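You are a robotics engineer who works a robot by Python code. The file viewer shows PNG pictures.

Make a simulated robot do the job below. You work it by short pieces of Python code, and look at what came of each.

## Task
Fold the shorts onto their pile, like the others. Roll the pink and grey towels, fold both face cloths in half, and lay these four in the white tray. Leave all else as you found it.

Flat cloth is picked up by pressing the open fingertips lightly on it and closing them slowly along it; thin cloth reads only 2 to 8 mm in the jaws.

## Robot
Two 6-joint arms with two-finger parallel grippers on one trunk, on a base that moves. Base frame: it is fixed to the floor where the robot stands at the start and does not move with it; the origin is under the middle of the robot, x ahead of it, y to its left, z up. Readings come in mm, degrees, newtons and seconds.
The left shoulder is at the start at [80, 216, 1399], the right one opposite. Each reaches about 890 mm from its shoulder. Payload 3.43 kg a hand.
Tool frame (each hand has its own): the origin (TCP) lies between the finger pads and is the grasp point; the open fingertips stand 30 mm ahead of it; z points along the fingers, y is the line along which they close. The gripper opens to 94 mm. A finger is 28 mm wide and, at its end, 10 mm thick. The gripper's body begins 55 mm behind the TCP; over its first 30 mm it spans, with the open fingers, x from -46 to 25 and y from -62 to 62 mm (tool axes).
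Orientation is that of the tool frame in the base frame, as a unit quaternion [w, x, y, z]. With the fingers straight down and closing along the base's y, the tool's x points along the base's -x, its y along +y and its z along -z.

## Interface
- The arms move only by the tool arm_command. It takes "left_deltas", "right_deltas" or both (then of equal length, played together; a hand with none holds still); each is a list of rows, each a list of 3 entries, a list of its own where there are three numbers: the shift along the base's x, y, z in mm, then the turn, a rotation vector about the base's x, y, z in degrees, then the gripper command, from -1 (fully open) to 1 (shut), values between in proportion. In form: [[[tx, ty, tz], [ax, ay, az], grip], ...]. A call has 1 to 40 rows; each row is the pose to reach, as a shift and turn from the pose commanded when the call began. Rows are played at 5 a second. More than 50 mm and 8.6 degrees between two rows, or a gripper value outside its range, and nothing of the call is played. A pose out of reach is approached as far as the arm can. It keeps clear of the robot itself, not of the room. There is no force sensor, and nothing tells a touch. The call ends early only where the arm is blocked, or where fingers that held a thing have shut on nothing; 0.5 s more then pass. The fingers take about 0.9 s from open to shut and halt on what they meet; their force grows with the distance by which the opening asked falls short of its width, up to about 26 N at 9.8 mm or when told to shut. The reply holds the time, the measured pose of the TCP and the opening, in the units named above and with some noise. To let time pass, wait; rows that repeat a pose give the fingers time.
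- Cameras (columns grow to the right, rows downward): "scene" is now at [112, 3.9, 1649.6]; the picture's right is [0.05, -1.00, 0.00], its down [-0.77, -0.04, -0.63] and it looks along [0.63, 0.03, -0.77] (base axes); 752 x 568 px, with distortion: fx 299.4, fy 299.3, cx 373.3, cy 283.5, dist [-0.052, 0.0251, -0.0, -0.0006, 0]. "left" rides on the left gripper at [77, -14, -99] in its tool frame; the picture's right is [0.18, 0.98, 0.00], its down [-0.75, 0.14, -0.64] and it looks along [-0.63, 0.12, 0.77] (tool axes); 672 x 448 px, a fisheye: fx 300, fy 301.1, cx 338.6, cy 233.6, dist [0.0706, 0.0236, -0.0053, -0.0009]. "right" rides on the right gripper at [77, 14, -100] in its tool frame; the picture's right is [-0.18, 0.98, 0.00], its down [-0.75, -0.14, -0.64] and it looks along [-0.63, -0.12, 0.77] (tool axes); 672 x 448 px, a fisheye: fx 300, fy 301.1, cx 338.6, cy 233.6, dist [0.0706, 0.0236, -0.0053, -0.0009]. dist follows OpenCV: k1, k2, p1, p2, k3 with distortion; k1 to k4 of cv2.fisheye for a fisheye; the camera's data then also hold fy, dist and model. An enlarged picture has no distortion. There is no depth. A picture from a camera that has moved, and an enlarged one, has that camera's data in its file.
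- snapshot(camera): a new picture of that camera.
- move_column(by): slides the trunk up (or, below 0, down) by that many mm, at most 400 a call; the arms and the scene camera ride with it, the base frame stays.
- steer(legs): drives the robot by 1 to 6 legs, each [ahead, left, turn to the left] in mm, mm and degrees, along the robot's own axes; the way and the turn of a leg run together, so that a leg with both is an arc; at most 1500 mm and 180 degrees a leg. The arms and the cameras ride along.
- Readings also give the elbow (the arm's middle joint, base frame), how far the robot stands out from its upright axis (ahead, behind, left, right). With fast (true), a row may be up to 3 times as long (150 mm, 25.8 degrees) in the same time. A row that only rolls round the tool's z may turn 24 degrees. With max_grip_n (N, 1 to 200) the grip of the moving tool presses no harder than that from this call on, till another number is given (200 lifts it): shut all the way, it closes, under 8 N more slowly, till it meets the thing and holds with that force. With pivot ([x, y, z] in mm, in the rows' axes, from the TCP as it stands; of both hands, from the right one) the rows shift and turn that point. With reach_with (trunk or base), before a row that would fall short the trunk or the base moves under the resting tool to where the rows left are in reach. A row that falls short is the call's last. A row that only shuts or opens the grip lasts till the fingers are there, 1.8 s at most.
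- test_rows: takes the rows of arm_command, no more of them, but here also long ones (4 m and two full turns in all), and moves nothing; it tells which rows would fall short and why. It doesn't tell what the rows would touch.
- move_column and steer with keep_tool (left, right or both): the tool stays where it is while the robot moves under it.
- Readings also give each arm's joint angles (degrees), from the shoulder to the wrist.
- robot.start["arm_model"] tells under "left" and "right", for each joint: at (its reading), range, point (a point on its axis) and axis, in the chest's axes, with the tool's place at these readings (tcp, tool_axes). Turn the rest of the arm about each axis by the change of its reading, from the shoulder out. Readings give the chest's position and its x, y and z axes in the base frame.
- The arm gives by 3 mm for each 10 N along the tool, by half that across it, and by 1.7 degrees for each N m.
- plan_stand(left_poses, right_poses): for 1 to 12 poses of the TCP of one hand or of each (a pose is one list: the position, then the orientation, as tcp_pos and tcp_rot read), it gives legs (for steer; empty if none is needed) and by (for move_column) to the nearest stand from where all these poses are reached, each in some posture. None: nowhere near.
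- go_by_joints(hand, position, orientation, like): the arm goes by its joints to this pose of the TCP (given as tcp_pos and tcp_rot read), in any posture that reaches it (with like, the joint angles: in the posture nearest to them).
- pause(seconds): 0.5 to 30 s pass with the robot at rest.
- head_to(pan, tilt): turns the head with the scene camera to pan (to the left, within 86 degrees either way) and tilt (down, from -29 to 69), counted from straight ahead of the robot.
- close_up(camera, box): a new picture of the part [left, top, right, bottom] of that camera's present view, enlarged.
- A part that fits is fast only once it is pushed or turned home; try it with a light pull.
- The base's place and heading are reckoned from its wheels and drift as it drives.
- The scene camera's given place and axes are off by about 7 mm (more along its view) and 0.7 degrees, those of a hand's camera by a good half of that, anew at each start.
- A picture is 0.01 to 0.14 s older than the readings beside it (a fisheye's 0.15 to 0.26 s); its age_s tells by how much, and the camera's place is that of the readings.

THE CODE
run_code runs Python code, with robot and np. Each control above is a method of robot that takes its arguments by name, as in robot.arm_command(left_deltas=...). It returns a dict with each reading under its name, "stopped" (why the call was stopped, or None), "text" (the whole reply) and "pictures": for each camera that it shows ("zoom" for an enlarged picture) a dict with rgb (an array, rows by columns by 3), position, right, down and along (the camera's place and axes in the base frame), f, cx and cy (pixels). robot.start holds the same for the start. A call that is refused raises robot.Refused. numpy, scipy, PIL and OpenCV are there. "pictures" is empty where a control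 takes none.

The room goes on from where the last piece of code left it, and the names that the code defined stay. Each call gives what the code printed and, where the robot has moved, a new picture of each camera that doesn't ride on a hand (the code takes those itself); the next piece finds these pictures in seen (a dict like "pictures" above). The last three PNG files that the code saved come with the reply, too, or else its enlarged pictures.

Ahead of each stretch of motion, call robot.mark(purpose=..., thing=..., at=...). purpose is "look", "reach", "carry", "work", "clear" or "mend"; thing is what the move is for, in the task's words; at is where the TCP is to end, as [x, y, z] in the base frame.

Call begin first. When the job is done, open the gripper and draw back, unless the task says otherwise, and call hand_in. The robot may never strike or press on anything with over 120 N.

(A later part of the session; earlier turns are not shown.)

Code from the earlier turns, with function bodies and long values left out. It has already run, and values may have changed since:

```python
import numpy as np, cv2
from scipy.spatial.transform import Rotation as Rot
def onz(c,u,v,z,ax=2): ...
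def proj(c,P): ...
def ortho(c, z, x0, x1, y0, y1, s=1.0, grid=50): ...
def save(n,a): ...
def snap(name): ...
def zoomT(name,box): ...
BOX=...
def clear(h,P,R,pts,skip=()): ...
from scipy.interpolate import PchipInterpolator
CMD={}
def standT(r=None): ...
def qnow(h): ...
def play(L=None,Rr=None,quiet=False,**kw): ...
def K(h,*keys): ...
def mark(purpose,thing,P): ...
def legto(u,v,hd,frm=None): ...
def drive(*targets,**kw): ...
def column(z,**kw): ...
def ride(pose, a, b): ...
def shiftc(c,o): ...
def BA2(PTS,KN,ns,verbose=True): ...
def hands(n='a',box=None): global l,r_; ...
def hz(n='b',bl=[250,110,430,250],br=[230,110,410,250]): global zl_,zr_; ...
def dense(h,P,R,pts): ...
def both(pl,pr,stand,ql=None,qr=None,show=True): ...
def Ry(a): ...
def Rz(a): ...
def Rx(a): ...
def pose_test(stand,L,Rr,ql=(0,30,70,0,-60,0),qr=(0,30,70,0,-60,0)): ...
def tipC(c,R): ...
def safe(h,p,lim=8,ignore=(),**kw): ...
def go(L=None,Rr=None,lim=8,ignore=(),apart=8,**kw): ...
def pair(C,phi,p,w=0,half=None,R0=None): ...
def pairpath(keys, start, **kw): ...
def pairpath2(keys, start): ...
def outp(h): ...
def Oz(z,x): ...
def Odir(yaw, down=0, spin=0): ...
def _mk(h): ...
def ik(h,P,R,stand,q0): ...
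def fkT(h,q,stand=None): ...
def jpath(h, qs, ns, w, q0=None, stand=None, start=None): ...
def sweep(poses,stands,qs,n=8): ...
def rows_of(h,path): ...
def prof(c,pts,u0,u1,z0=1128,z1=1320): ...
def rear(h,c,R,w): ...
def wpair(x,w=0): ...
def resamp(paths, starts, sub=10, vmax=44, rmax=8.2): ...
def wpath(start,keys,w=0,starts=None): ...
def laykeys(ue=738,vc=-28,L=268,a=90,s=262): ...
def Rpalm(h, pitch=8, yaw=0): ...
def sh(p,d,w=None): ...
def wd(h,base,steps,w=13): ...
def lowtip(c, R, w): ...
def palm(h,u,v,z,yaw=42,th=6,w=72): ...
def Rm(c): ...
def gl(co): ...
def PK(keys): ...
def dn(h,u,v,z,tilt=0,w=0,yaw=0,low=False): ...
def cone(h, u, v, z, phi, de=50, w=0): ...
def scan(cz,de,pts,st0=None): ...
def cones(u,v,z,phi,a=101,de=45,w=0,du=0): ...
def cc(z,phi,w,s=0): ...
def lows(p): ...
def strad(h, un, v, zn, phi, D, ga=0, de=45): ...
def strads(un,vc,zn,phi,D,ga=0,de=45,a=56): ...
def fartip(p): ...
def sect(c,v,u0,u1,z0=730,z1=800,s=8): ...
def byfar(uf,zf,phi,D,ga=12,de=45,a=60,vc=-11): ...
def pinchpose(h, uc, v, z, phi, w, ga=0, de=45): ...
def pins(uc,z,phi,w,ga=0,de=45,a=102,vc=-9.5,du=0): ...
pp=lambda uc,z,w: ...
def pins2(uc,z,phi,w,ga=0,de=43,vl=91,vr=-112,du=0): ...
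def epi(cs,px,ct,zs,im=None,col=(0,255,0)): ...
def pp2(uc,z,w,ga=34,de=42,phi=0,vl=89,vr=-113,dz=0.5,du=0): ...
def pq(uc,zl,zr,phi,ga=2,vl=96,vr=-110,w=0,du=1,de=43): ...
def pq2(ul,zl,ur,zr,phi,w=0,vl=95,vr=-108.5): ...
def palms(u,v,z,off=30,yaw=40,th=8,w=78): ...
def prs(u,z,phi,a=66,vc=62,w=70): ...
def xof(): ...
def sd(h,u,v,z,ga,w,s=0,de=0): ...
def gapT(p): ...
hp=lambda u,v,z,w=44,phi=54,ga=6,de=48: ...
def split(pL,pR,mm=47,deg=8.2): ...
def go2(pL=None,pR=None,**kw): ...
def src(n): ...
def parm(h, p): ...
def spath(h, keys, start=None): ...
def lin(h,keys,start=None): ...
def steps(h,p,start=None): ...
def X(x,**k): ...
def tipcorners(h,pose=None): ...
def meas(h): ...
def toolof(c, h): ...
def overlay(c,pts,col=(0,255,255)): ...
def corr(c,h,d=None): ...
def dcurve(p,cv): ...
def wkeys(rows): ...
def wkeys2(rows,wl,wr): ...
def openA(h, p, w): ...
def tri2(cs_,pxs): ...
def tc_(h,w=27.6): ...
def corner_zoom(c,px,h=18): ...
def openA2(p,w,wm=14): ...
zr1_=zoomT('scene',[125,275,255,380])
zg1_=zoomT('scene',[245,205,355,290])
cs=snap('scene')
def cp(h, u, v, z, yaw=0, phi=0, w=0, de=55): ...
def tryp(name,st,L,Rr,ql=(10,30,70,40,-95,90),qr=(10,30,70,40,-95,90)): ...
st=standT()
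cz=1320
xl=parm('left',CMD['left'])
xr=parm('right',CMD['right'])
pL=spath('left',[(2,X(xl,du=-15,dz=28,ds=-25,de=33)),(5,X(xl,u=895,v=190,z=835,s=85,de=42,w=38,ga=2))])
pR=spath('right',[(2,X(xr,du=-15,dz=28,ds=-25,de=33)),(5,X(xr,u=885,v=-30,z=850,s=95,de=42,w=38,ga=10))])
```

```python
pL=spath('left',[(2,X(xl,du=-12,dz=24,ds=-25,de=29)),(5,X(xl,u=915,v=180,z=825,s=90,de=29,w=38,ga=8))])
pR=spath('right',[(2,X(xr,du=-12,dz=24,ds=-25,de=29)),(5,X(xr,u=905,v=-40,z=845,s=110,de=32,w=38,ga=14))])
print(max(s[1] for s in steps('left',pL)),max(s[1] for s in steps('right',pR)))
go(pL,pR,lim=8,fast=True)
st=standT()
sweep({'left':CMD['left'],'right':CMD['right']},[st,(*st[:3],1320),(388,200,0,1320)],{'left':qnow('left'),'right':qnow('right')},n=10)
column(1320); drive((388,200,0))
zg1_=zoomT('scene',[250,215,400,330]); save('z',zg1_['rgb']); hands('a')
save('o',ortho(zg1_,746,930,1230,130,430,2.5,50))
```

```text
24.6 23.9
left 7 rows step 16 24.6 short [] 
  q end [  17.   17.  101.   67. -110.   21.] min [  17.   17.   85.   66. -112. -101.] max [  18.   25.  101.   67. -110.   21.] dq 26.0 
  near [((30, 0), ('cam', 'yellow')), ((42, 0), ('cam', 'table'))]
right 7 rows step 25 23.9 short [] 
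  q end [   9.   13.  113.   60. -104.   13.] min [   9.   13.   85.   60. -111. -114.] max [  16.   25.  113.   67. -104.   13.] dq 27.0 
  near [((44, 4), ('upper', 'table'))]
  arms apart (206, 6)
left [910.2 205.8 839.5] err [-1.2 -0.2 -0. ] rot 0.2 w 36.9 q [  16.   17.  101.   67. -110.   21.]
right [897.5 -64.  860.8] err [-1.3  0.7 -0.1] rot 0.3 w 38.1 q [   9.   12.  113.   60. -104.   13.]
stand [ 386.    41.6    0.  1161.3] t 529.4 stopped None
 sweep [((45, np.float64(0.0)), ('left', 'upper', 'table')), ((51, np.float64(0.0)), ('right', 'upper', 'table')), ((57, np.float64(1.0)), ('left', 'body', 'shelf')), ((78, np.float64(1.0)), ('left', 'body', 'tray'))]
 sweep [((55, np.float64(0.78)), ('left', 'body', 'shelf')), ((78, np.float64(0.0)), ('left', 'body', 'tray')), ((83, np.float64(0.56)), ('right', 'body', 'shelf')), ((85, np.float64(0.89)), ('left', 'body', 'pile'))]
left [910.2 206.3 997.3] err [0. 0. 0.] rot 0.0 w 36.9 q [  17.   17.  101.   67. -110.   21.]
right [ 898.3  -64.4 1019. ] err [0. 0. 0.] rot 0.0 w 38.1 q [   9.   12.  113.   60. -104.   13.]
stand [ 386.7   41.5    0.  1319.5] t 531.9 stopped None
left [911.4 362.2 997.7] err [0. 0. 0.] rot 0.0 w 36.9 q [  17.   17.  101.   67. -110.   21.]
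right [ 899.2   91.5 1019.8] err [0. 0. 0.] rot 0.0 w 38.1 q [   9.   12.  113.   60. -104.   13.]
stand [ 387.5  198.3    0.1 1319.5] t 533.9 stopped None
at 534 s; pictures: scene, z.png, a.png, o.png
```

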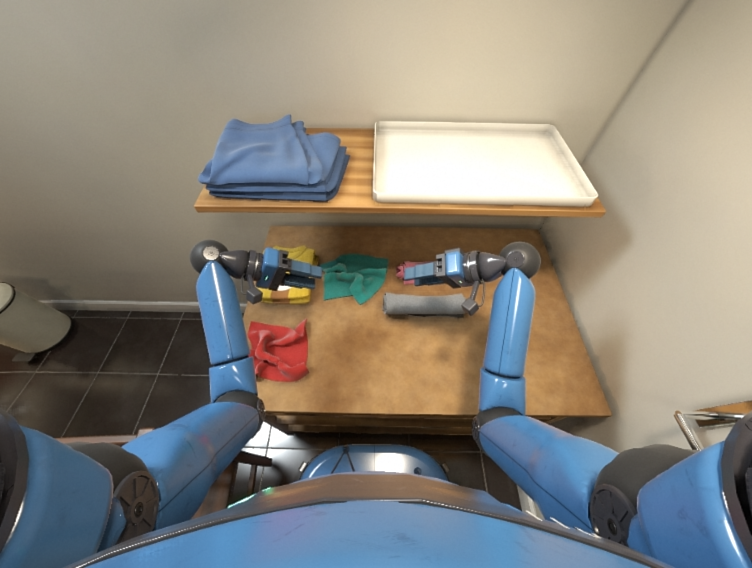

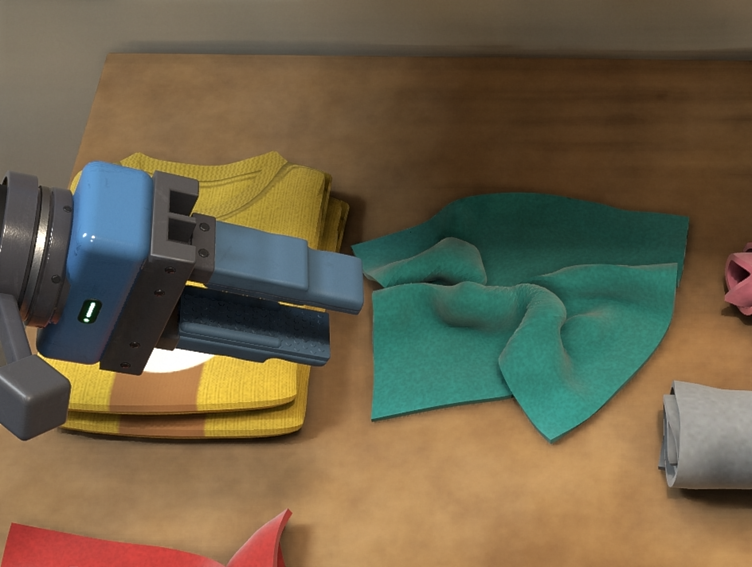

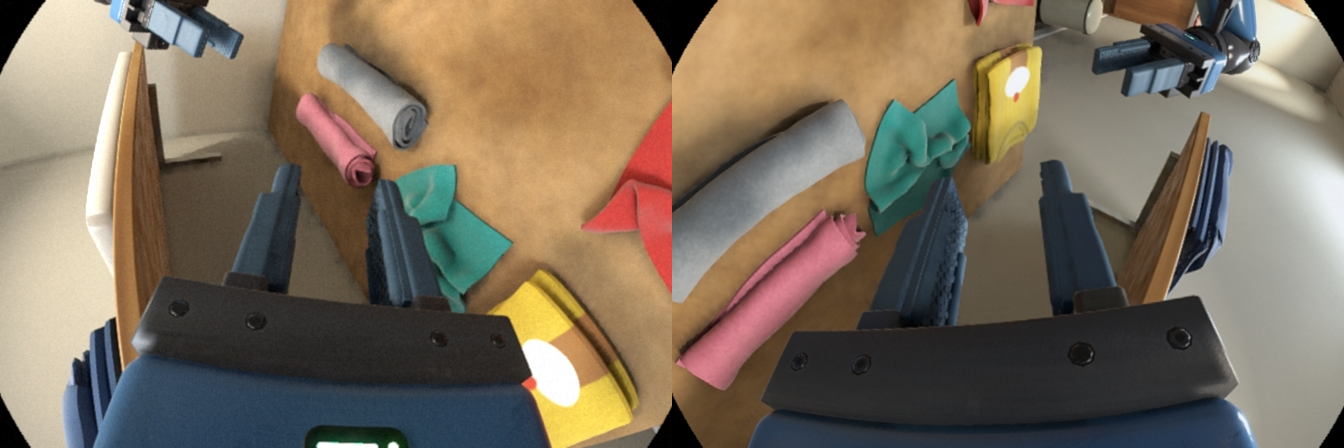

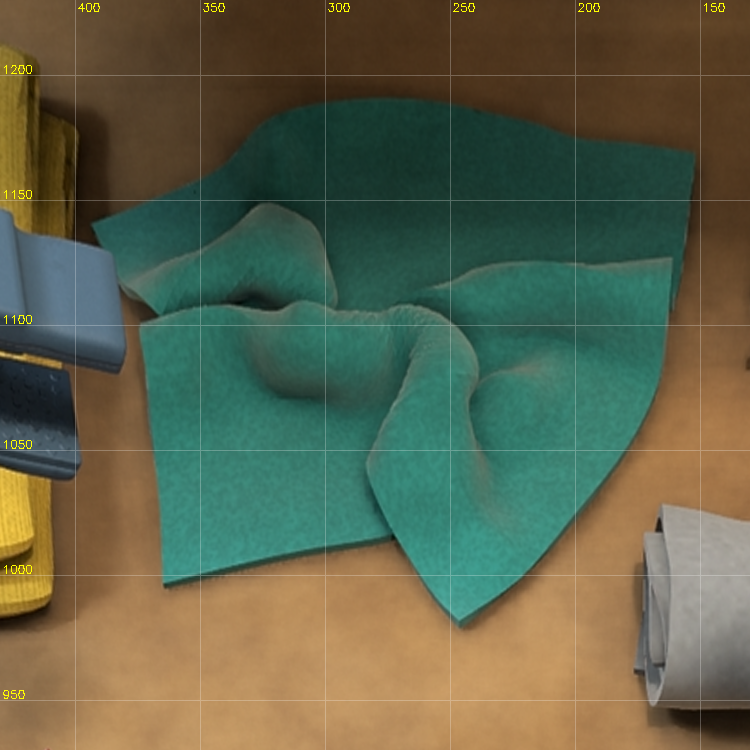

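```python
DE=63
gL=cp('left',1021,353,742.3,yaw=8,w=36,de=DE); gR=cp('right',1005,239.5,742.3,yaw=-50,w=36,de=DE)
hL=sh(gL,[0,0,24]); hR=sh(gR,[0,0,24])
def mid(a,b,f,d=(0,0,0)):
    rv=Rot.from_matrix(b[1]@a[1].T).as_rotvec(); return [a[0]+(b[0]-a[0])*f+np.array(d,float),Rot.from_rotvec(rv*f).as_matrix()@a[1],a[2]+(b[2]-a[2])*f]
mL=mid(CMD['left'],hL,0.6,(-30,12,-15)); mR=mid(CMD['right'],hR,0.6,(-30,0,-15))
pL,pR=PK([(8,(mL,mR)),(6,(hL,hR))])
print(max(s[1] for s in steps('left',pL)),max(s[1] for s in steps('right',pR)))
go(pL,pR,lim=8,fast=True)
hz('b',[220,90,460,330],[220,90,460,330]); z=zoomT('scene',[290,245,410,335]); save('z',z['rgb'])
```

```text
7.1 10.5
left 14 rows step 20 7.1 short [] 
  q end [  3.  33.  54.  27. -85.  93.] min [   3.   13.   54.   27. -108.   25.] max [ 17.  33. 101.  64. -85.  93.] dq 9.0 
  near []
right 14 rows step 25 10.5 short [] 
  q end [-23.  25.  68.   8. -66. 161.] min [-23.   1.  68.   8. -98.  21.] max [  7.  25. 114.  57. -66. 161.] dq 13.0 
  near [((31, 13), ('body', 'greyroll'))]
  arms apart (44, 13)
left [1020.4  354.6  798.1] err [-0.3 -1.1  0.1] rot 0.3 w 36.9 q [  4.  33.  54.  27. -86.  92.]
right [1003.2  236.7  797. ] err [ 0.3 -1.  -1. ] rot 0.2 w 38.1 q [-23.  25.  67.   8. -66. 161.]
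stand [ 387.4  196.2    0.1 1319.5] t 537.8 stopped None
at 538 s; pictures: scene, b.png, z.png
```

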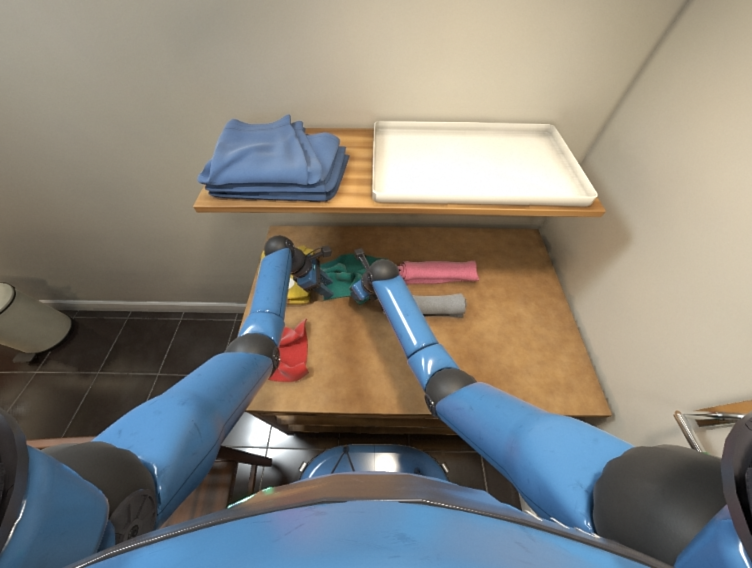

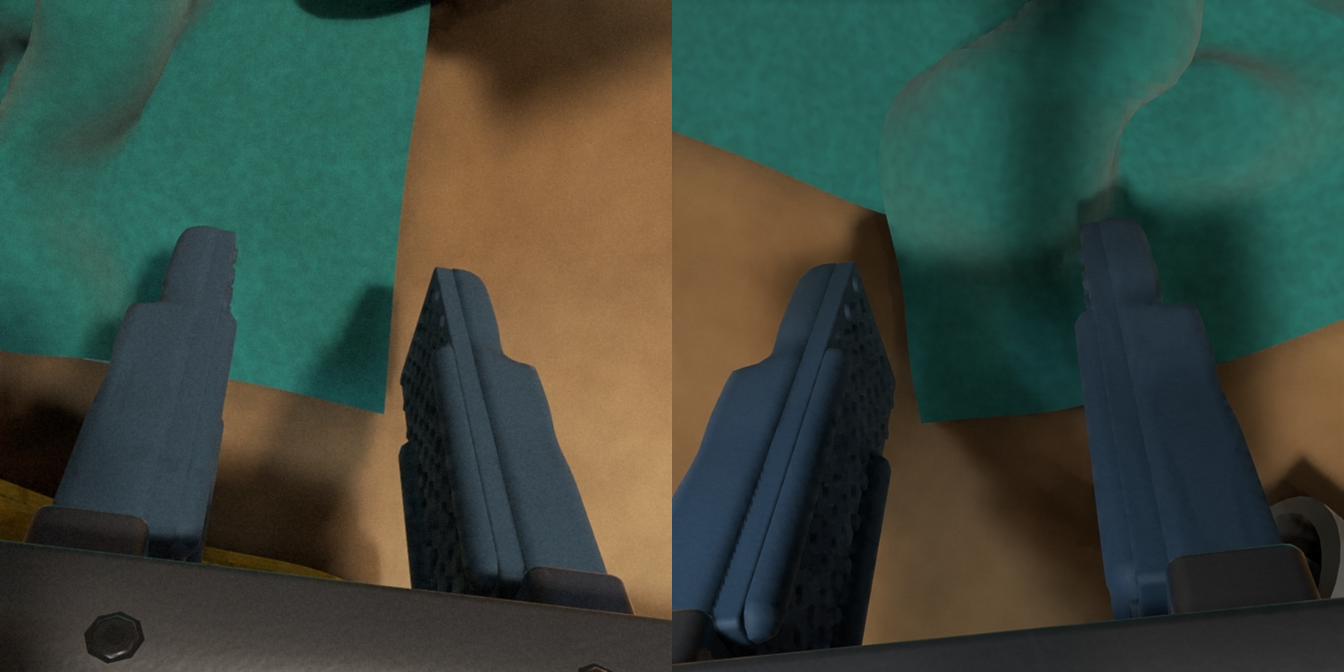

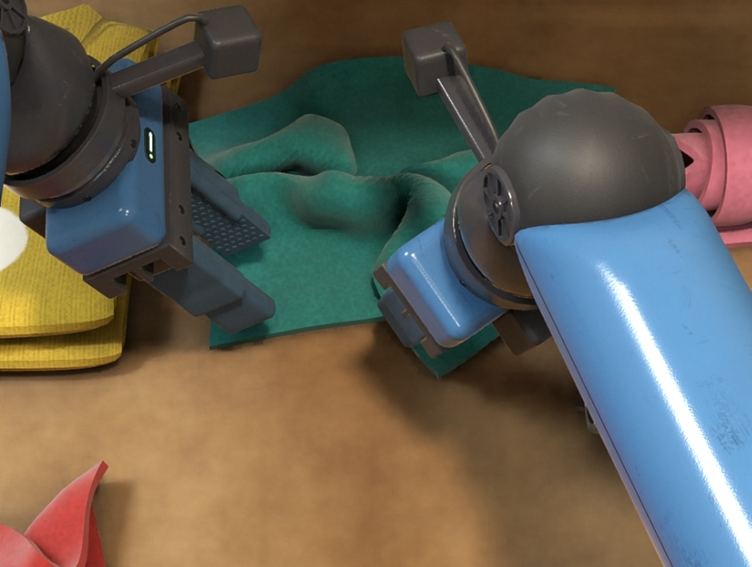

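```python
lc=corr(zl_,'left'); rc=corr(zr_,'right')
def spots(p,w=37):
    P,R,_=p; return [P+R@np.array([x_,s_*(w/2+y),29.5]) for s_ in (-1,1) for x_ in (-12,) for y in (0,8)]
save('b',np.hstack([overlay(lc,spots(gL),(255,255,0)),overlay(rc,spots(gR),(255,255,0))]))
print(tri2([lc,zg1_],[(384,413),(372,418)]),tri2([rc,zg1_],[(922-672,422),(553,440)]))
print(onz(lc,384,413,744).round(1),onz(rc,250,422,744).round(1))
print(tri2([rc,zg1_],[(886-672,215),(513,397)]))
```

```text
(array([999.6, 364.8, 742.2]), [np.float64(0.1), np.float64(0.1)]) (array([981.7, 244.6, 745.6]), [np.float64(0.1), np.float64(0.1)])
[1000.1  364.4  744. ] [981.2 244.5 744. ]
(array([1016.3,  273.1,  743.1]), [np.float64(0.7), np.float64(0.7)])
at 538 s; pictures: b.png
```

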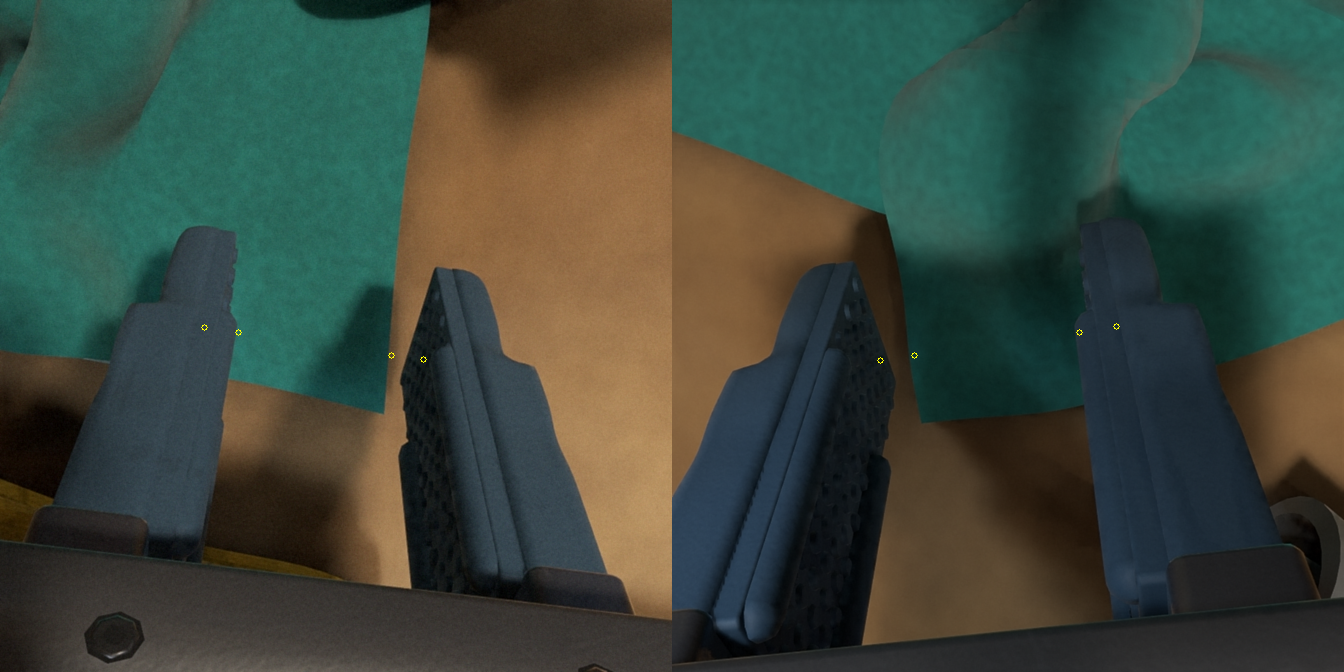

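```python
gL=cp('left',1024.3,353.5,741.5,yaw=8,w=36,de=DE); gR=cp('right',1006.6,238,742.4,yaw=-50,w=36,de=DE)
def pinchrows(g,h0):
    return [mid(h0,g,0.6),g,g,sh(g,[0,0,0],27),sh(g,[0,0,0.1],17),sh(g,[0,0,0.2],8),sh(g,[0,0,0.2],0)]
pL=pinchrows(gL,CMD['left']); pR=pinchrows(gR,CMD['right'])
del pL[2],pR[2]
go(pL,pR,lim=-3)
hz('b',[250,120,430,300],[240,120,420,300]); z=zoomT('scene',[290,245,410,335]); save('z',z['rgb'])
```

```text
left 6 rows step 15 0.0 short [] 
  q end [  4.  35.  46.  27. -80.  89.] min [  4.  34.  46.  27. -82.  89.] max [  4.  35.  49.  27. -80.  91.] dq 4.0 
  near [((23, 1), ('body', 'yellow'))]
right 6 rows step 14 0.0 short [] 
  q end [-23.  26.  62.   9. -62. 160.] min [-23.  25.  62.   9. -64. 160.] max [-23.  26.  64.   9. -62. 161.] dq 2.0 
  near [((7, 1), ('body', 'greyroll'))]
  arms apart (45, 0)
left [1024.2  355.4  775.6] err [ 0.2 -0.8  2.2] rot 0.3 w 3.1 q [  4.  35.  46.  28. -80.  90.]
right [1005.3  235.3  776.6] err [ 0.8 -1.   2.3] rot 0.4 w 8.1 q [-23.  26.  62.   8. -62. 161.]
stand [ 386.3  195.9    0.1 1319.6] t 545.1 stopped None
at 545 s; pictures: scene, b.png, z.png
```

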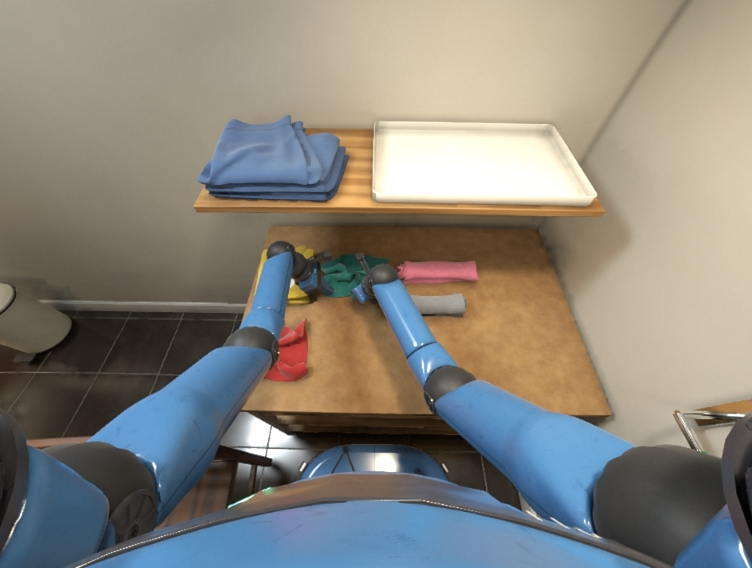

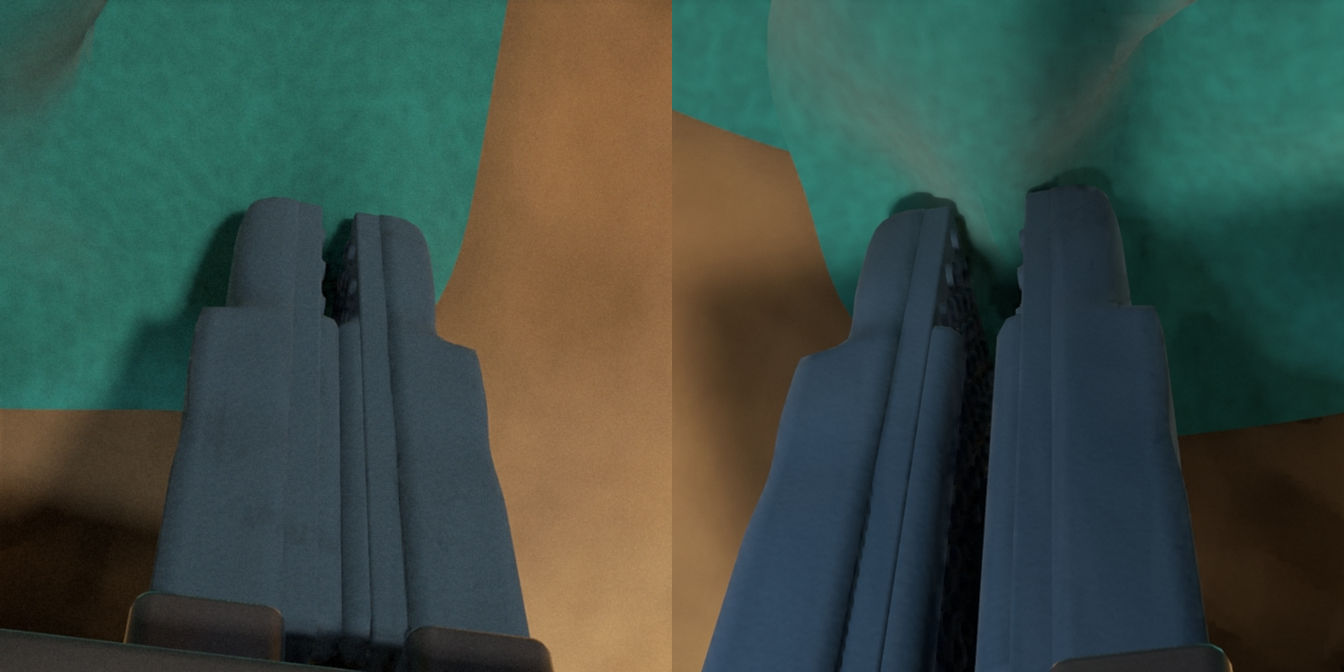

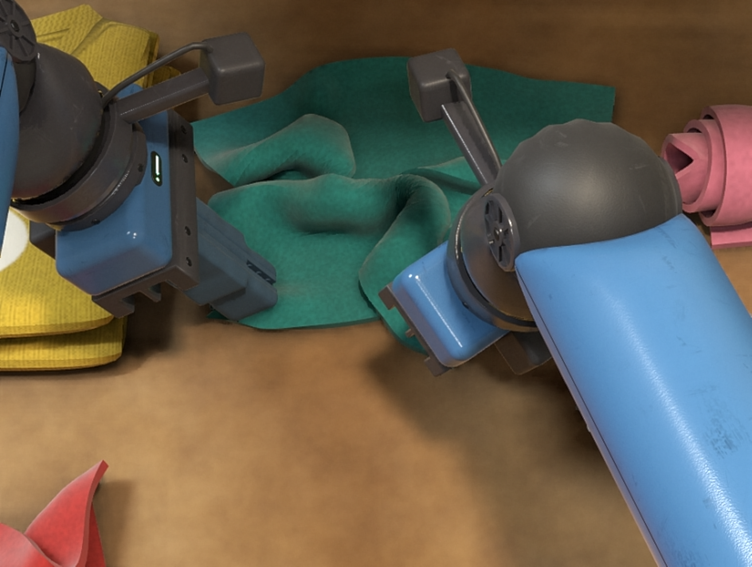

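```python
def cpar(h,p):
    # (u,v,z,yaw,phi,w,de) of a cp pose
    sg=1 if h=='left' else -1
    P,R,w=p; y=R[:,1]*np.sign(R[0,1]); yaw=np.degrees(np.arctan2(y[1],y[0])); phi=np.degrees(np.arcsin(y[2]))
    M=(Rz(yaw)@Ry(-phi)).T@R; de=np.degrees(np.arctan2(-M[2,2],-sg*M[1,2]))
    return np.r_[P+R@np.array([-12,0,29.5]),yaw,phi,w,de]
def cpath(h,keys,start=None):
    x0=cpar(h,start or CMD[h]); ts=np.cumsum([0]+[k[0] for k in keys])
    Xs=PchipInterpolator(ts,np.array([x0]+[k[1] for k in keys],float))(np.arange(1,ts[-1]+1))
    return [cp(h,*x) for x in Xs]
print(cpar('left',CMD['left']).round(1),cpar('right',CMD['right']).round(1))
pL=cpath('left',[(3,[1016,358,775,7,0,0,DE])]); pR=cpath('right',[(3,[996,226,778,-42,0,0,DE])])
mark('work','green face cloth',pR[-1][0])
go(pL,pR,lim=-3)
hz('b',[200,60,480,340],[200,60,480,340]); z=zoomT('scene',[290,245,410,335]); save('z',z['rgb'])
```

```text
[1024.3  353.5  741.7    8.    -0.     0.    63. ] [1006.6  238.   742.6  -50.     0.     0.    63. ]
left 3 rows step 12 0.3 short [] 
  q end [  4.  32.  57.  27. -88.  92.] min [  4.  32.  50.  27. -88.  90.] max [  4.  34.  57.  27. -83.  92.] dq 4.0 
  near [((35, 0), ('body', 'yellow'))]
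right 3 rows step 13 2.7 short [] 
  q end [-20.  23.  72.  13. -71. 151.] min [-22.  23.  65.  10. -71. 151.] max [-20.  25.  72.  13. -65. 157.] dq 3.0 
  near [((19, 0), ('body', 'greyroll'))]
  arms apart (49, 0)
left [1015.7  359.7  806.7] err [-0. -1. -0.] rot 0.3 w 3.1 q [  4.  32.  57.  27. -88.  92.]
right [994.6 223.4 809.3] err [ 0.4 -0.6 -0.4] rot 0.1 w 3.1 q [-20.  23.  72.  13. -71. 151.]
stand [ 387.5  196.2    0.1 1319.5] t 546.5 stopped None
at 546 s; pictures: scene, b.png, z.png
```

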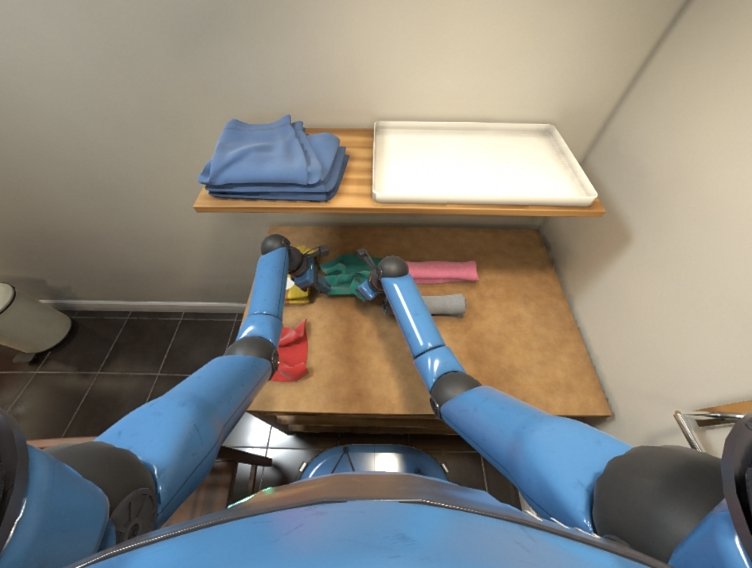

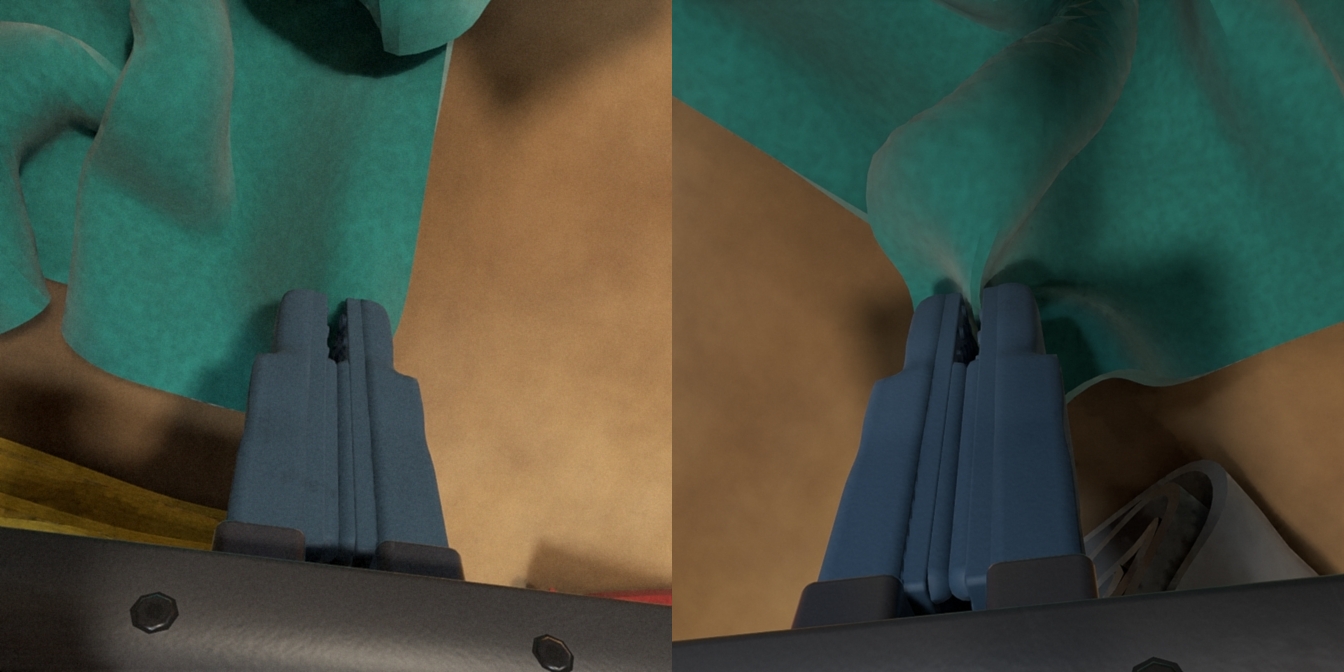

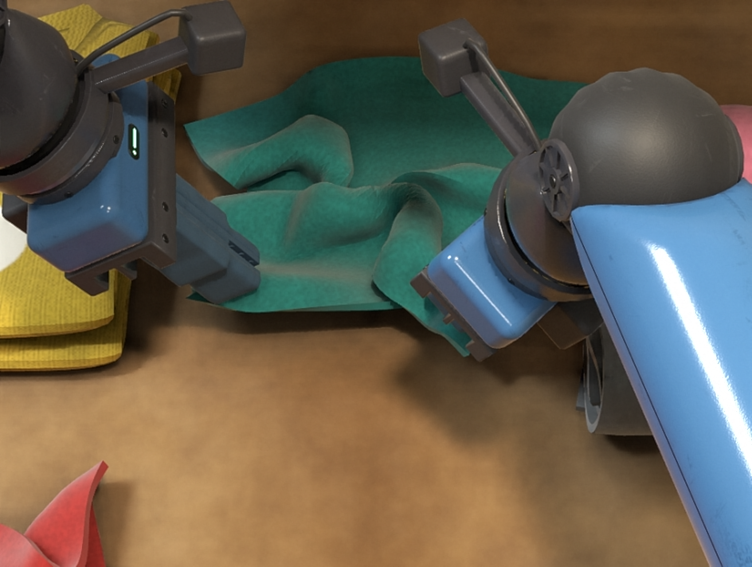

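```python
pL=cpath('left',[(3,[940,365,815,4,0,0,DE]),(3,[880,378,905,2,8,0,DE-3]),(4,[860,388,1030,0,20,0,DE-8])])
pR=cpath('right',[(3,[932,212,820,-24,0,0,DE]),(3,[878,190,905,-8,8,0,DE-3]),(4,[860,176,1030,0,20,0,DE-8])])
print(max(s[1] for s in steps('left',pL)),max(s[1] for s in steps('right',pR)))
go2(pL,pR,lim=8)
hands('a'); z=zoomT('scene',[230,190,450,360]); save('z',z['rgb'])
```

```text
3.6 6.8
left 10 rows step 41 3.6 short [(5, 6), (6, 18), (7, 28), (8, 37), (9, 44)] 
  q end [  17.   15.  130.   50. -125.  104.] min [   5.   10.   68.   27. -125.   93.] max [ 17.  26. 130.  50. -93. 104.] dq 10.0 
  near []
right 10 rows step 38 6.8 short [] 
  q end [ -12.   14.  132.   33. -114.  118.] min [ -20.   10.   78.   15. -114.  118.] max [-12.  20. 132.  33. -76. 145.] dq 9.0 
  near []
  arms apart (60, 0)
NOT PLAYED
Traceback (most recent call last):
  File "code267", line 5, in <module>
    go2(pL,pR,lim=8)
    ~~~^^^^^^^^^^^^^
  File "code190", line 16, in go2
    def go2(pL=None,pR=None,**kw): return go(*split(pL,pR),**kw)
                                          ~~^^^^^^^^^^^^^^^^^^^^
  File "code59", line 20, in go
    if not ok: print('NOT PLAYED'); raise SystemExit
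                                    ^^^^^^^^^^^^^^^^
SystemExit
at 546 s; pictures: none, as the robot has not moved
```

```python
st=standT()
for (u,z_) in ((930,830),(885,905),(880,1030),(900,1200),(940,1390)):
    o=[]
    for de,ph in ((60,15),(55,30),(55,45),(50,45),(50,60)):
        j=[]
        for h,v in (('left',388),('right',176)):
            p=cp(h,u,v,z_,0,ph,0,de); q,e,pts=ik(h,p[0],p[1],st,qnow(h)); j.append((round(q[4]),round(q[2]),round(q[5]),round(e)))
        o.append(f'{de}/{ph}:{j[0]}{j[1][0],j[1][3]}')
    print(u,z_,' '.join(o).replace(', ',','))
```

```text
930 830 60/15:(-98,97,82,0)(-87,0) 55/30:(-87,100,69,0)(-71,0) 55/45:(-74,102,54,0)(-54,0) 50/45:(-77,99,51,0)(-56,0) 50/60:(-68,96,31,0)(-41,0)
885 905 60/15:(-111,115,90,0)(-100,0) 55/30:(-99,119,77,0)(-83,0) 55/45:(-85,121,63,0)(-65,0) 50/45:(-88,117,60,0)(-66,0) 50/60:(-77,116,42,0)(-48,0)
880 1030 60/15:(-129,126,106,60)(-120,23) 55/30:(-116,131,95,7)(-105,0) 55/45:(-102,136,82,0)(-88,0) 50/45:(-102,133,80,0)(-87,0) 50/60:(-89,133,63,0)(-68,0)
900 1200 60/15:(-143,122,133,116)(-139,100) 55/30:(-132,131,123,70)(-129,60) 55/45:(-121,139,111,29)(-119,19) 50/45:(-118,137,110,17)(-115,5) 50/60:(-106,142,95,0)(-101,0)
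940 1390 60/15:(-145,97,143,125)(-144,118) 55/30:(-136,109,136,86)(-137,92) 55/45:(-128,120,127,57)(-132,73) 50/45:(-124,118,127,40)(-128,55) 50/60:(-115,127,116,4)(-120,24)
at 546 s; pictures: none, as the robot has not moved
```

```python
for st,vl,vr in (((388,197,0,1320),388,176),((392,40,0,1320),146,-66),((392,40,0,1420),146,-66)):
  print(st)
  for (u,z_) in ((930,905),(950,1030),(965,1120),(975,1210),(1040,1310),(1150,1360),(1200,1340)):
    o=[]
    for de,ph in ((55,30),(55,45),(50,45),(50,55),(45,45)):
        j=[]
        for h,v in (('left',vl),('right',vr)):
            p=cp(h,u,v,z_,0,ph,0,de); q,e,pts=ik(h,p[0],p[1],st,qnow(h)); j.append((round(q[4]),round(e),min([round(c[0]) for c in clear(h,p[0],p[1],pts)]+[999])))
        o.append(f'{de}/{ph}:{j[0]}{j[1][:2]}')
    print(' ',u,z_,' '.join(o).replace(', ',','))
```

```text
(388, 197, 0, 1320)
  930 905 55/30:(-96,0,103)(-83,0) 55/45:(-83,0,130)(-66,0) 50/45:(-85,0,126)(-67,0) 50/55:(-77,0,119)(-55,0) 45/45:(-88,0,118)(-68,0)
  950 1030 55/30:(-111,0,29)(-101,0) 55/45:(-98,0,49)(-86,0) 50/45:(-98,0,44)(-85,0) 50/55:(-89,0,58)(-74,0) 45/45:(-99,0,39)(-85,0)
  965 1120 55/30:(-120,23,42)(-113,0) 55/45:(-108,0,63)(-100,0) 50/45:(-107,0,57)(-98,0) 50/55:(-98,0,70)(-88,0) 45/45:(-106,0,52)(-96,0)
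  975 1210 55/30:(-126,49,104)(-122,31) 55/45:(-116,7,113)(-112,0) 50/45:(-114,0,106)(-109,0) 50/55:(-106,0,107)(-100,0) 45/45:(-112,0,99)(-106,0)
  1040 1310 55/30:(-125,44,156)(-121,28) 55/45:(-116,10,138)(-113,0) 50/45:(-114,0,131)(-111,0) 50/55:(-107,0,119)(-104,0) 45/45:(-112,0,124)(-108,0)
  1150 1360 55/30:(-111,0,174)(-106,0) 55/45:(-105,0,164)(-100,0) 50/45:(-104,0,161)(-99,0) 50/55:(-98,0,149)(-93,0) 45/45:(-102,0,156)(-97,0)
  1200 1340 55/30:(-100,0,124)(-94,0) 55/45:(-97,0,144)(-91,0) 50/45:(-96,0,139)(-90,0) 50/55:(-91,0,129)(-85,0) 45/45:(-95,0,134)(-88,0)
(392, 40, 0, 1320)
  930 905 55/30:(-90,0,103)(-90,0) 55/45:(-74,0,130)(-74,0) 50/45:(-76,0,130)(-76,0) 50/55:(-66,0,122)(-66,0) 45/45:(-78,0,128)(-78,0)
  950 1030 55/30:(-107,0,29)(-107,0) 55/45:(-92,0,49)(-92,0) 50/45:(-92,0,44)(-92,0) 50/55:(-82,0,58)(-82,0) 45/45:(-92,0,39)(-92,0)
  965 1120 55/30:(-117,12,53)(-117,12) 55/45:(-104,0,69)(-104,0) 50/45:(-103,0,63)(-103,0) 50/55:(-93,0,73)(-93,0) 45/45:(-101,0,58)(-101,0)
  975 1210 55/30:(-125,44,111)(-125,44) 55/45:(-115,4,119)(-115,4) 50/45:(-112,0,112)(-112,0) 50/55:(-104,0,113)(-104,0) 45/45:(-109,0,104)(-109,0)
  1040 1310 55/30:(-124,41,154)(-124,41) 55/45:(-116,9,143)(-116,9) 50/45:(-113,0,136)(-113,0) 50/55:(-107,0,124)(-107,0) 45/45:(-111,0,128)(-111,0)
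  1150 1360 55/30:(-110,0,174)(-110,0) 55/45:(-104,0,156)(-104,0) 50/45:(-102,0,153)(-102,0) 50/55:(-97,0,146)(-97,0) 45/45:(-101,0,150)(-101,0)
  1200 1340 55/30:(-99,0,124)(-99,0) 55/45:(-95,0,144)(-95,0) 50/45:(-94,0,139)(-94,0) 50/55:(-89,0,131)(-89,0) 45/45:(-93,0,134)(-93,0)
(392, 40, 0, 1420)
  930 905 55/30:(-75,0,103)(-75,0) 55/45:(-60,0,130)(-60,0) 50/45:(-64,0,130)(-64,0) 50/55:(-56,0,122)(-56,0) 45/45:(-68,0,128)(-68,0)
  950 1030 55/30:(-92,0,29)(-92,0) 55/45:(-77,0,49)(-77,0) 50/45:(-79,0,44)(-79,0) 50/55:(-69,0,58)(-69,0) 45/45:(-80,0,39)(-80,0)
  965 1120 55/30:(-104,0,53)(-104,0) 55/45:(-90,0,69)(-90,0) 50/45:(-90,0,63)(-90,0) 50/55:(-80,0,73)(-80,0) 45/45:(-90,0,58)(-90,0)
  975 1210 55/30:(-115,4,111)(-115,4) 55/45:(-102,0,119)(-102,0) 50/45:(-101,0,112)(-101,0) 50/55:(-91,0,113)(-91,0) 45/45:(-100,0,104)(-100,0)
  1040 1310 55/30:(-118,17,161)(-118,17) 55/45:(-108,0,143)(-108,0) 50/45:(-106,0,136)(-106,0) 50/55:(-98,0,124)(-98,0) 45/45:(-104,0,128)(-104,0)
  1150 1360 55/30:(-107,0,174)(-107,0) 55/45:(-99,0,171)(-99,0) 50/45:(-98,0,165)(-98,0) 50/55:(-91,0,153)(-91,0) 45/45:(-96,0,160)(-96,0)
  1200 1340 55/30:(-97,0,124)(-97,0) 55/45:(-91,0,144)(-91,0) 50/45:(-90,0,139)(-90,0) 50/55:(-83,0,134)(-83,0) 45/45:(-89,0,134)(-89,0)
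at 546 s; pictures: none, as the robot has not moved
```

```python
pL=cpath('left',[(3,[950,366,815,4,14,0,60]),(3,[925,378,905,2,32,0,56]),(4,[935,388,1062,0,50,0,52])])
pR=cpath('right',[(3,[944,212,820,-26,12,0,60]),(3,[923,190,905,-10,30,0,56]),(4,[935,176,1062,0,50,0,52])])
print(max(s[1] for s in steps('left',pL)),max(s[1] for s in steps('right',pR)))
go2(pL,pR,lim=8)
hands('a'); z=zoomT('scene',[240,200,440,350]); save('z',z['rgb'])
```

```text
6.6 9.0
left 12 rows step 42 6.0 short [] 
  q end [ 19.  11. 128.  52. -98.  80.] min [  5.   4.  72.  28. -98.  78.] max [ 19.  24. 128.  52. -91.  91.] dq 12.0 
  near []
right 12 rows step 43 8.0 short [] 
  q end [-11.   9. 131.  30. -86.  96.] min [-21.   3.  80.  12. -86.  96.] max [-11.  18. 131.  30. -74. 146.] dq 8.0 
  near []
  arms apart (59, 0)
left [ 911.8  395.3 1082. ] err [ 0.3 -1.5  0.3] rot 0.3 w 2.8 q [ 19.  11. 128.  52. -98.  81.]
right [ 911.7  166.6 1081.6] err [ 0.2 -0.7 -0.1] rot 0.1 w 2.5 q [-10.   9. 131.  30. -86.  95.]
stand [ 387.2  196.1    0.1 1319.5] t 549.4 stopped None
at 551 s; pictures: scene, a.png, z.png
```

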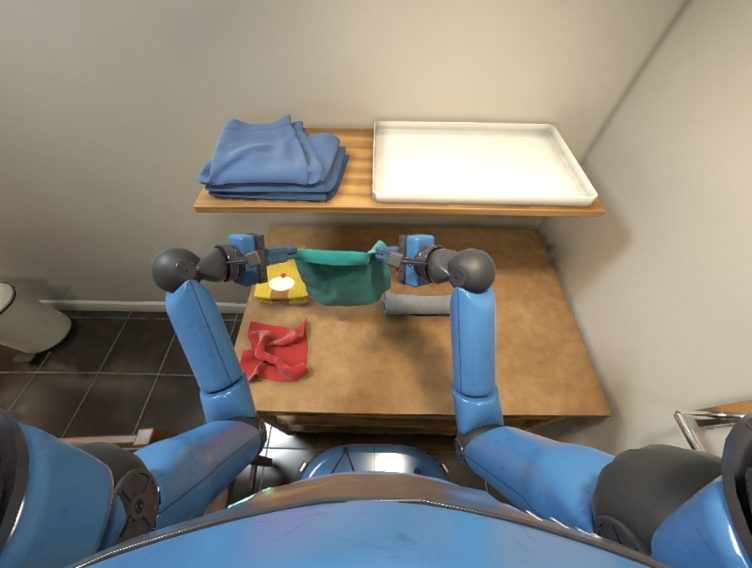

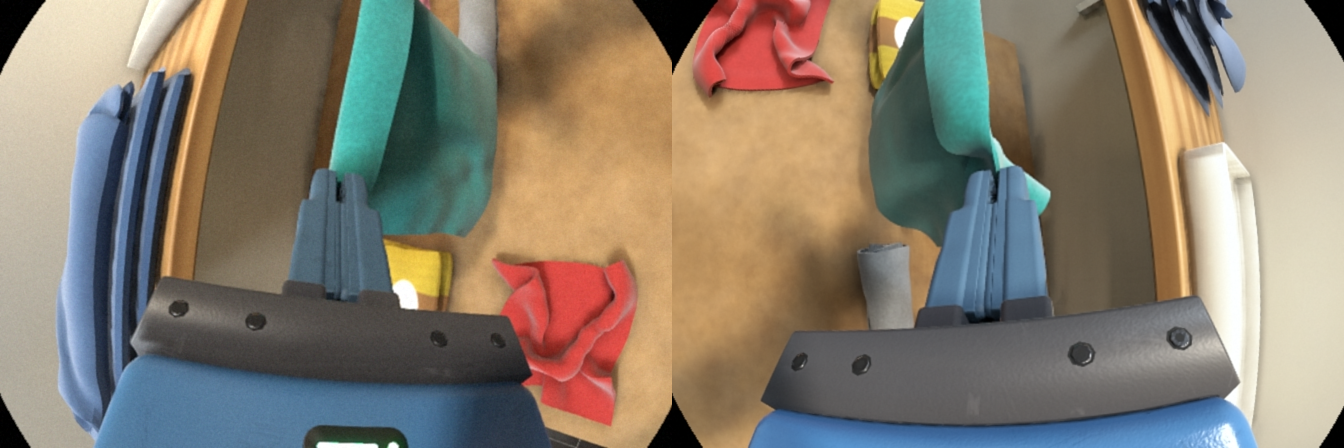

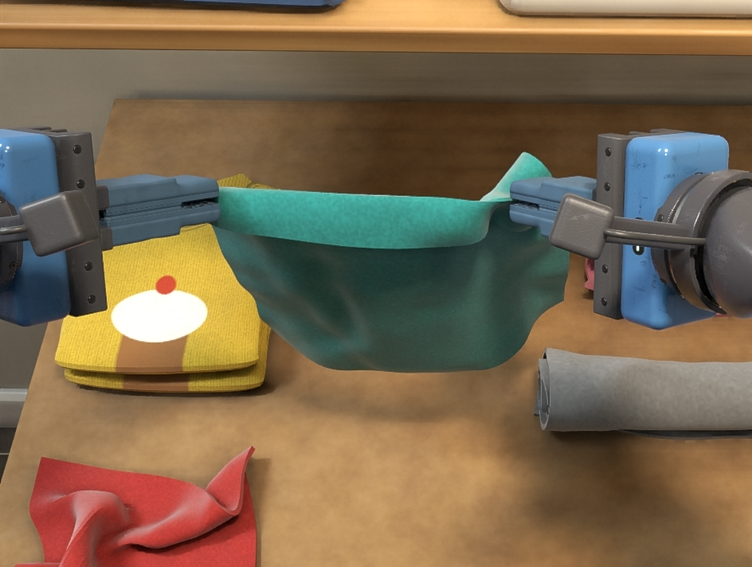

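```python
hz('b',[280,0,540,260],[160,0,420,260]); z=zoomT('scene',[285,228,405,318]); save('z',z['rgb'])
lc=corr(zl_,'left'); rc=corr(zr_,'right')
```

```text
at 556 s; pictures: b.png, z.png
```

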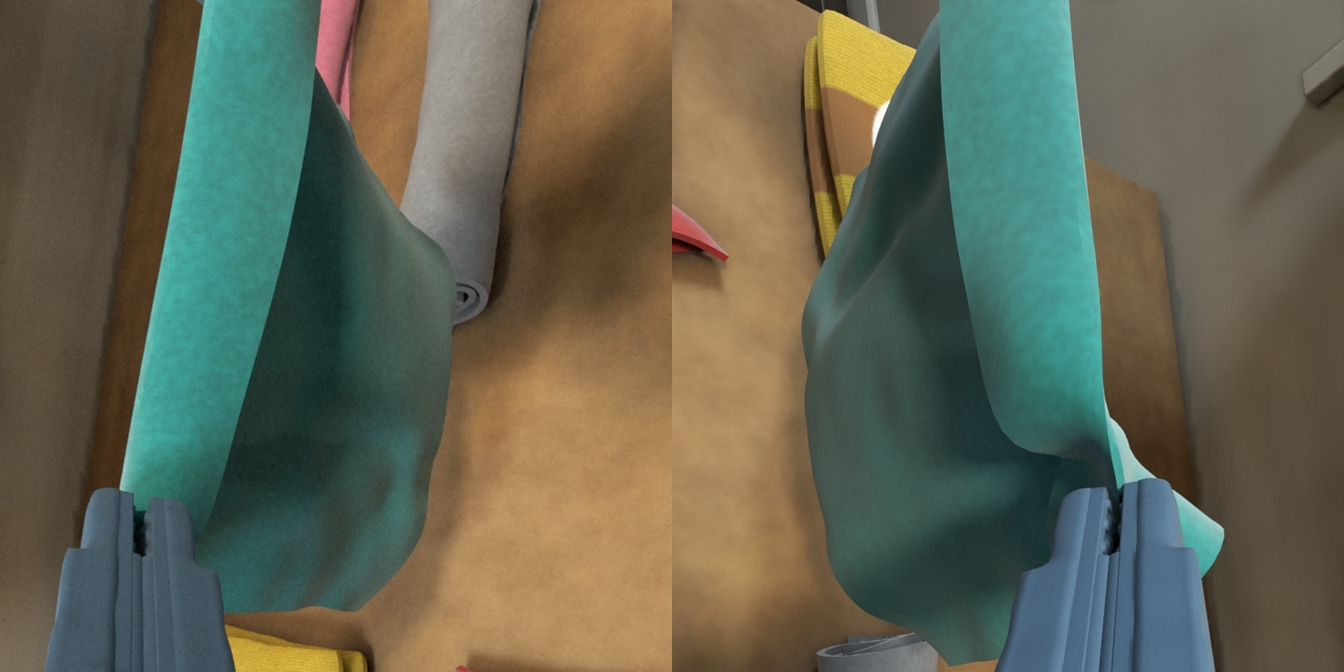

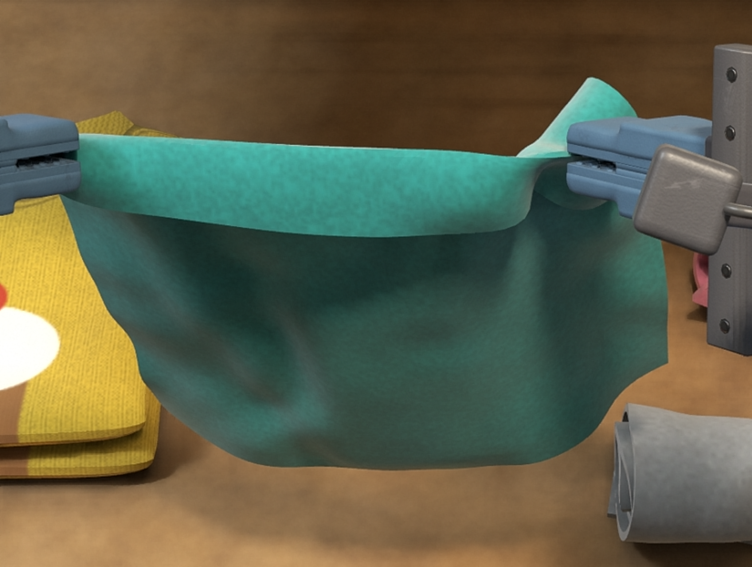

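```python
print(tri2([z,lc],[(140,380),(360,610)]), tri2([z,rc],[(667,363),(278,665)]))
print([onz(z,400,470,u,0).round().tolist() for u in (900,920,940)])
def epil(c,px,ct,zs):
    return [np.round(proj(ct,onz(c,*px,zz)[None])).reshape(-1)[:2].astype(int).tolist() for zz in zs]
zs=(800,825,850,875,900)
for px in [(140,380),(260,466),(400,470),(560,460),(667,363)]:
    print(px,[onz(z,*px,zz).round().astype(int).tolist() for zz in zs]); print('   L',epil(z,px,lc,zs),'R',epil(z,px,rc,zs))
```

```text
(array([940.7, 381.7, 898.1]), [np.float64(1.0), np.float64(1.0)]) (array([976.9, 150.8, 860.7]), [np.float64(0.4), np.float64(0.4)])
[[900.0, 267.0, 894.0], [920.0, 271.0, 860.0], [940.0, 274.0, 826.0]]
(140, 380) [[1006, 407, 800], [990, 401, 825], [973, 394, 850], [957, 387, 875], [940, 381, 900]]
   L [[316, 647], [324, 639], [333, 630], [344, 619], [358, 606]] R [[222, 258], [211, 239], [199, 217], [184, 190], [165, 157]]
(260, 466) [[957, 344, 800], [942, 339, 825], [927, 334, 850], [913, 330, 875], [898, 325, 900]]
   L [[405, 559], [418, 546], [434, 530], [453, 512], [476, 489]] R [[153, 343], [137, 327], [119, 308], [96, 284], [69, 255]]
(400, 470) [[955, 276, 800], [940, 274, 825], [926, 272, 850], [911, 269, 875], [896, 267, 900]]
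   L [[426, 451], [440, 432], [457, 410], [477, 383], [503, 351]] R [[166, 458], [151, 448], [134, 436], [112, 422], [86, 404]]
(560, 460) [[961, 200, 800], [946, 200, 825], [931, 200, 850], [916, 200, 875], [902, 200, 900]]
   L [[435, 329], [450, 304], [467, 275], [488, 239], [514, 196]] R [[196, 588], [183, 585], [167, 582], [149, 577], [126, 572]]
(667, 363) [[1018, 147, 800], [1001, 149, 825], [984, 150, 850], [967, 152, 875], [951, 154, 900]]
   L [[359, 268], [369, 243], [380, 214], [394, 179], [411, 136]] R [[296, 661], [290, 662], [282, 663], [272, 664], [260, 665]]
at 556 s; pictures: none, as the robot has not moved
```

```python
st=standT()
sweep({'left':CMD['left'],'right':CMD['right']},[st,(396,45,0,1320)],{'left':qnow('left'),'right':qnow('right')},n=8)
mark('carry','green face cloth',[1215,-71,1160])
drive((396,45,0))
cs=snap('scene'); zt=zoomT('scene',[270,100,570,240]); save('o',np.vstack([ortho(zt,zz,980,1380,-360,300,1.3,50) for zz in (1121,1150)]))
print(cpar('left',CMD['left']).round(1),cpar('right',CMD['right']).round(1))
```

```text
sweep [((63, np.float64(1.0)), ('left', 'body', 'shelf')), ((64, np.float64(1.0)), ('right', 'body', 'shelf')), ((72, np.float64(1.0)), ('right', 'body', 'tray')), ((86, np.float64(1.0)), ('left', 'body', 'pile'))]
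left [ 921.1  238.6 1081.5] err [0. 0. 0.] rot 0.0 w 2.8 q [ 19.  11. 128.  52. -98.  81.]
right [ 920.6   10.1 1081. ] err [0. 0. 0.] rot 0.0 w 2.5 q [-10.   9. 131.  30. -86.  95.]
stand [ 396.4   40.9    0.  1319.5] t 557.7 stopped None
[ 944.4  229.9 1061.7   -0.4   49.7    0.    52.3] [ 944.    18.9 1061.3   -0.3   49.9    0.    51.7]
at 559 s; pictures: scene, o.png
```

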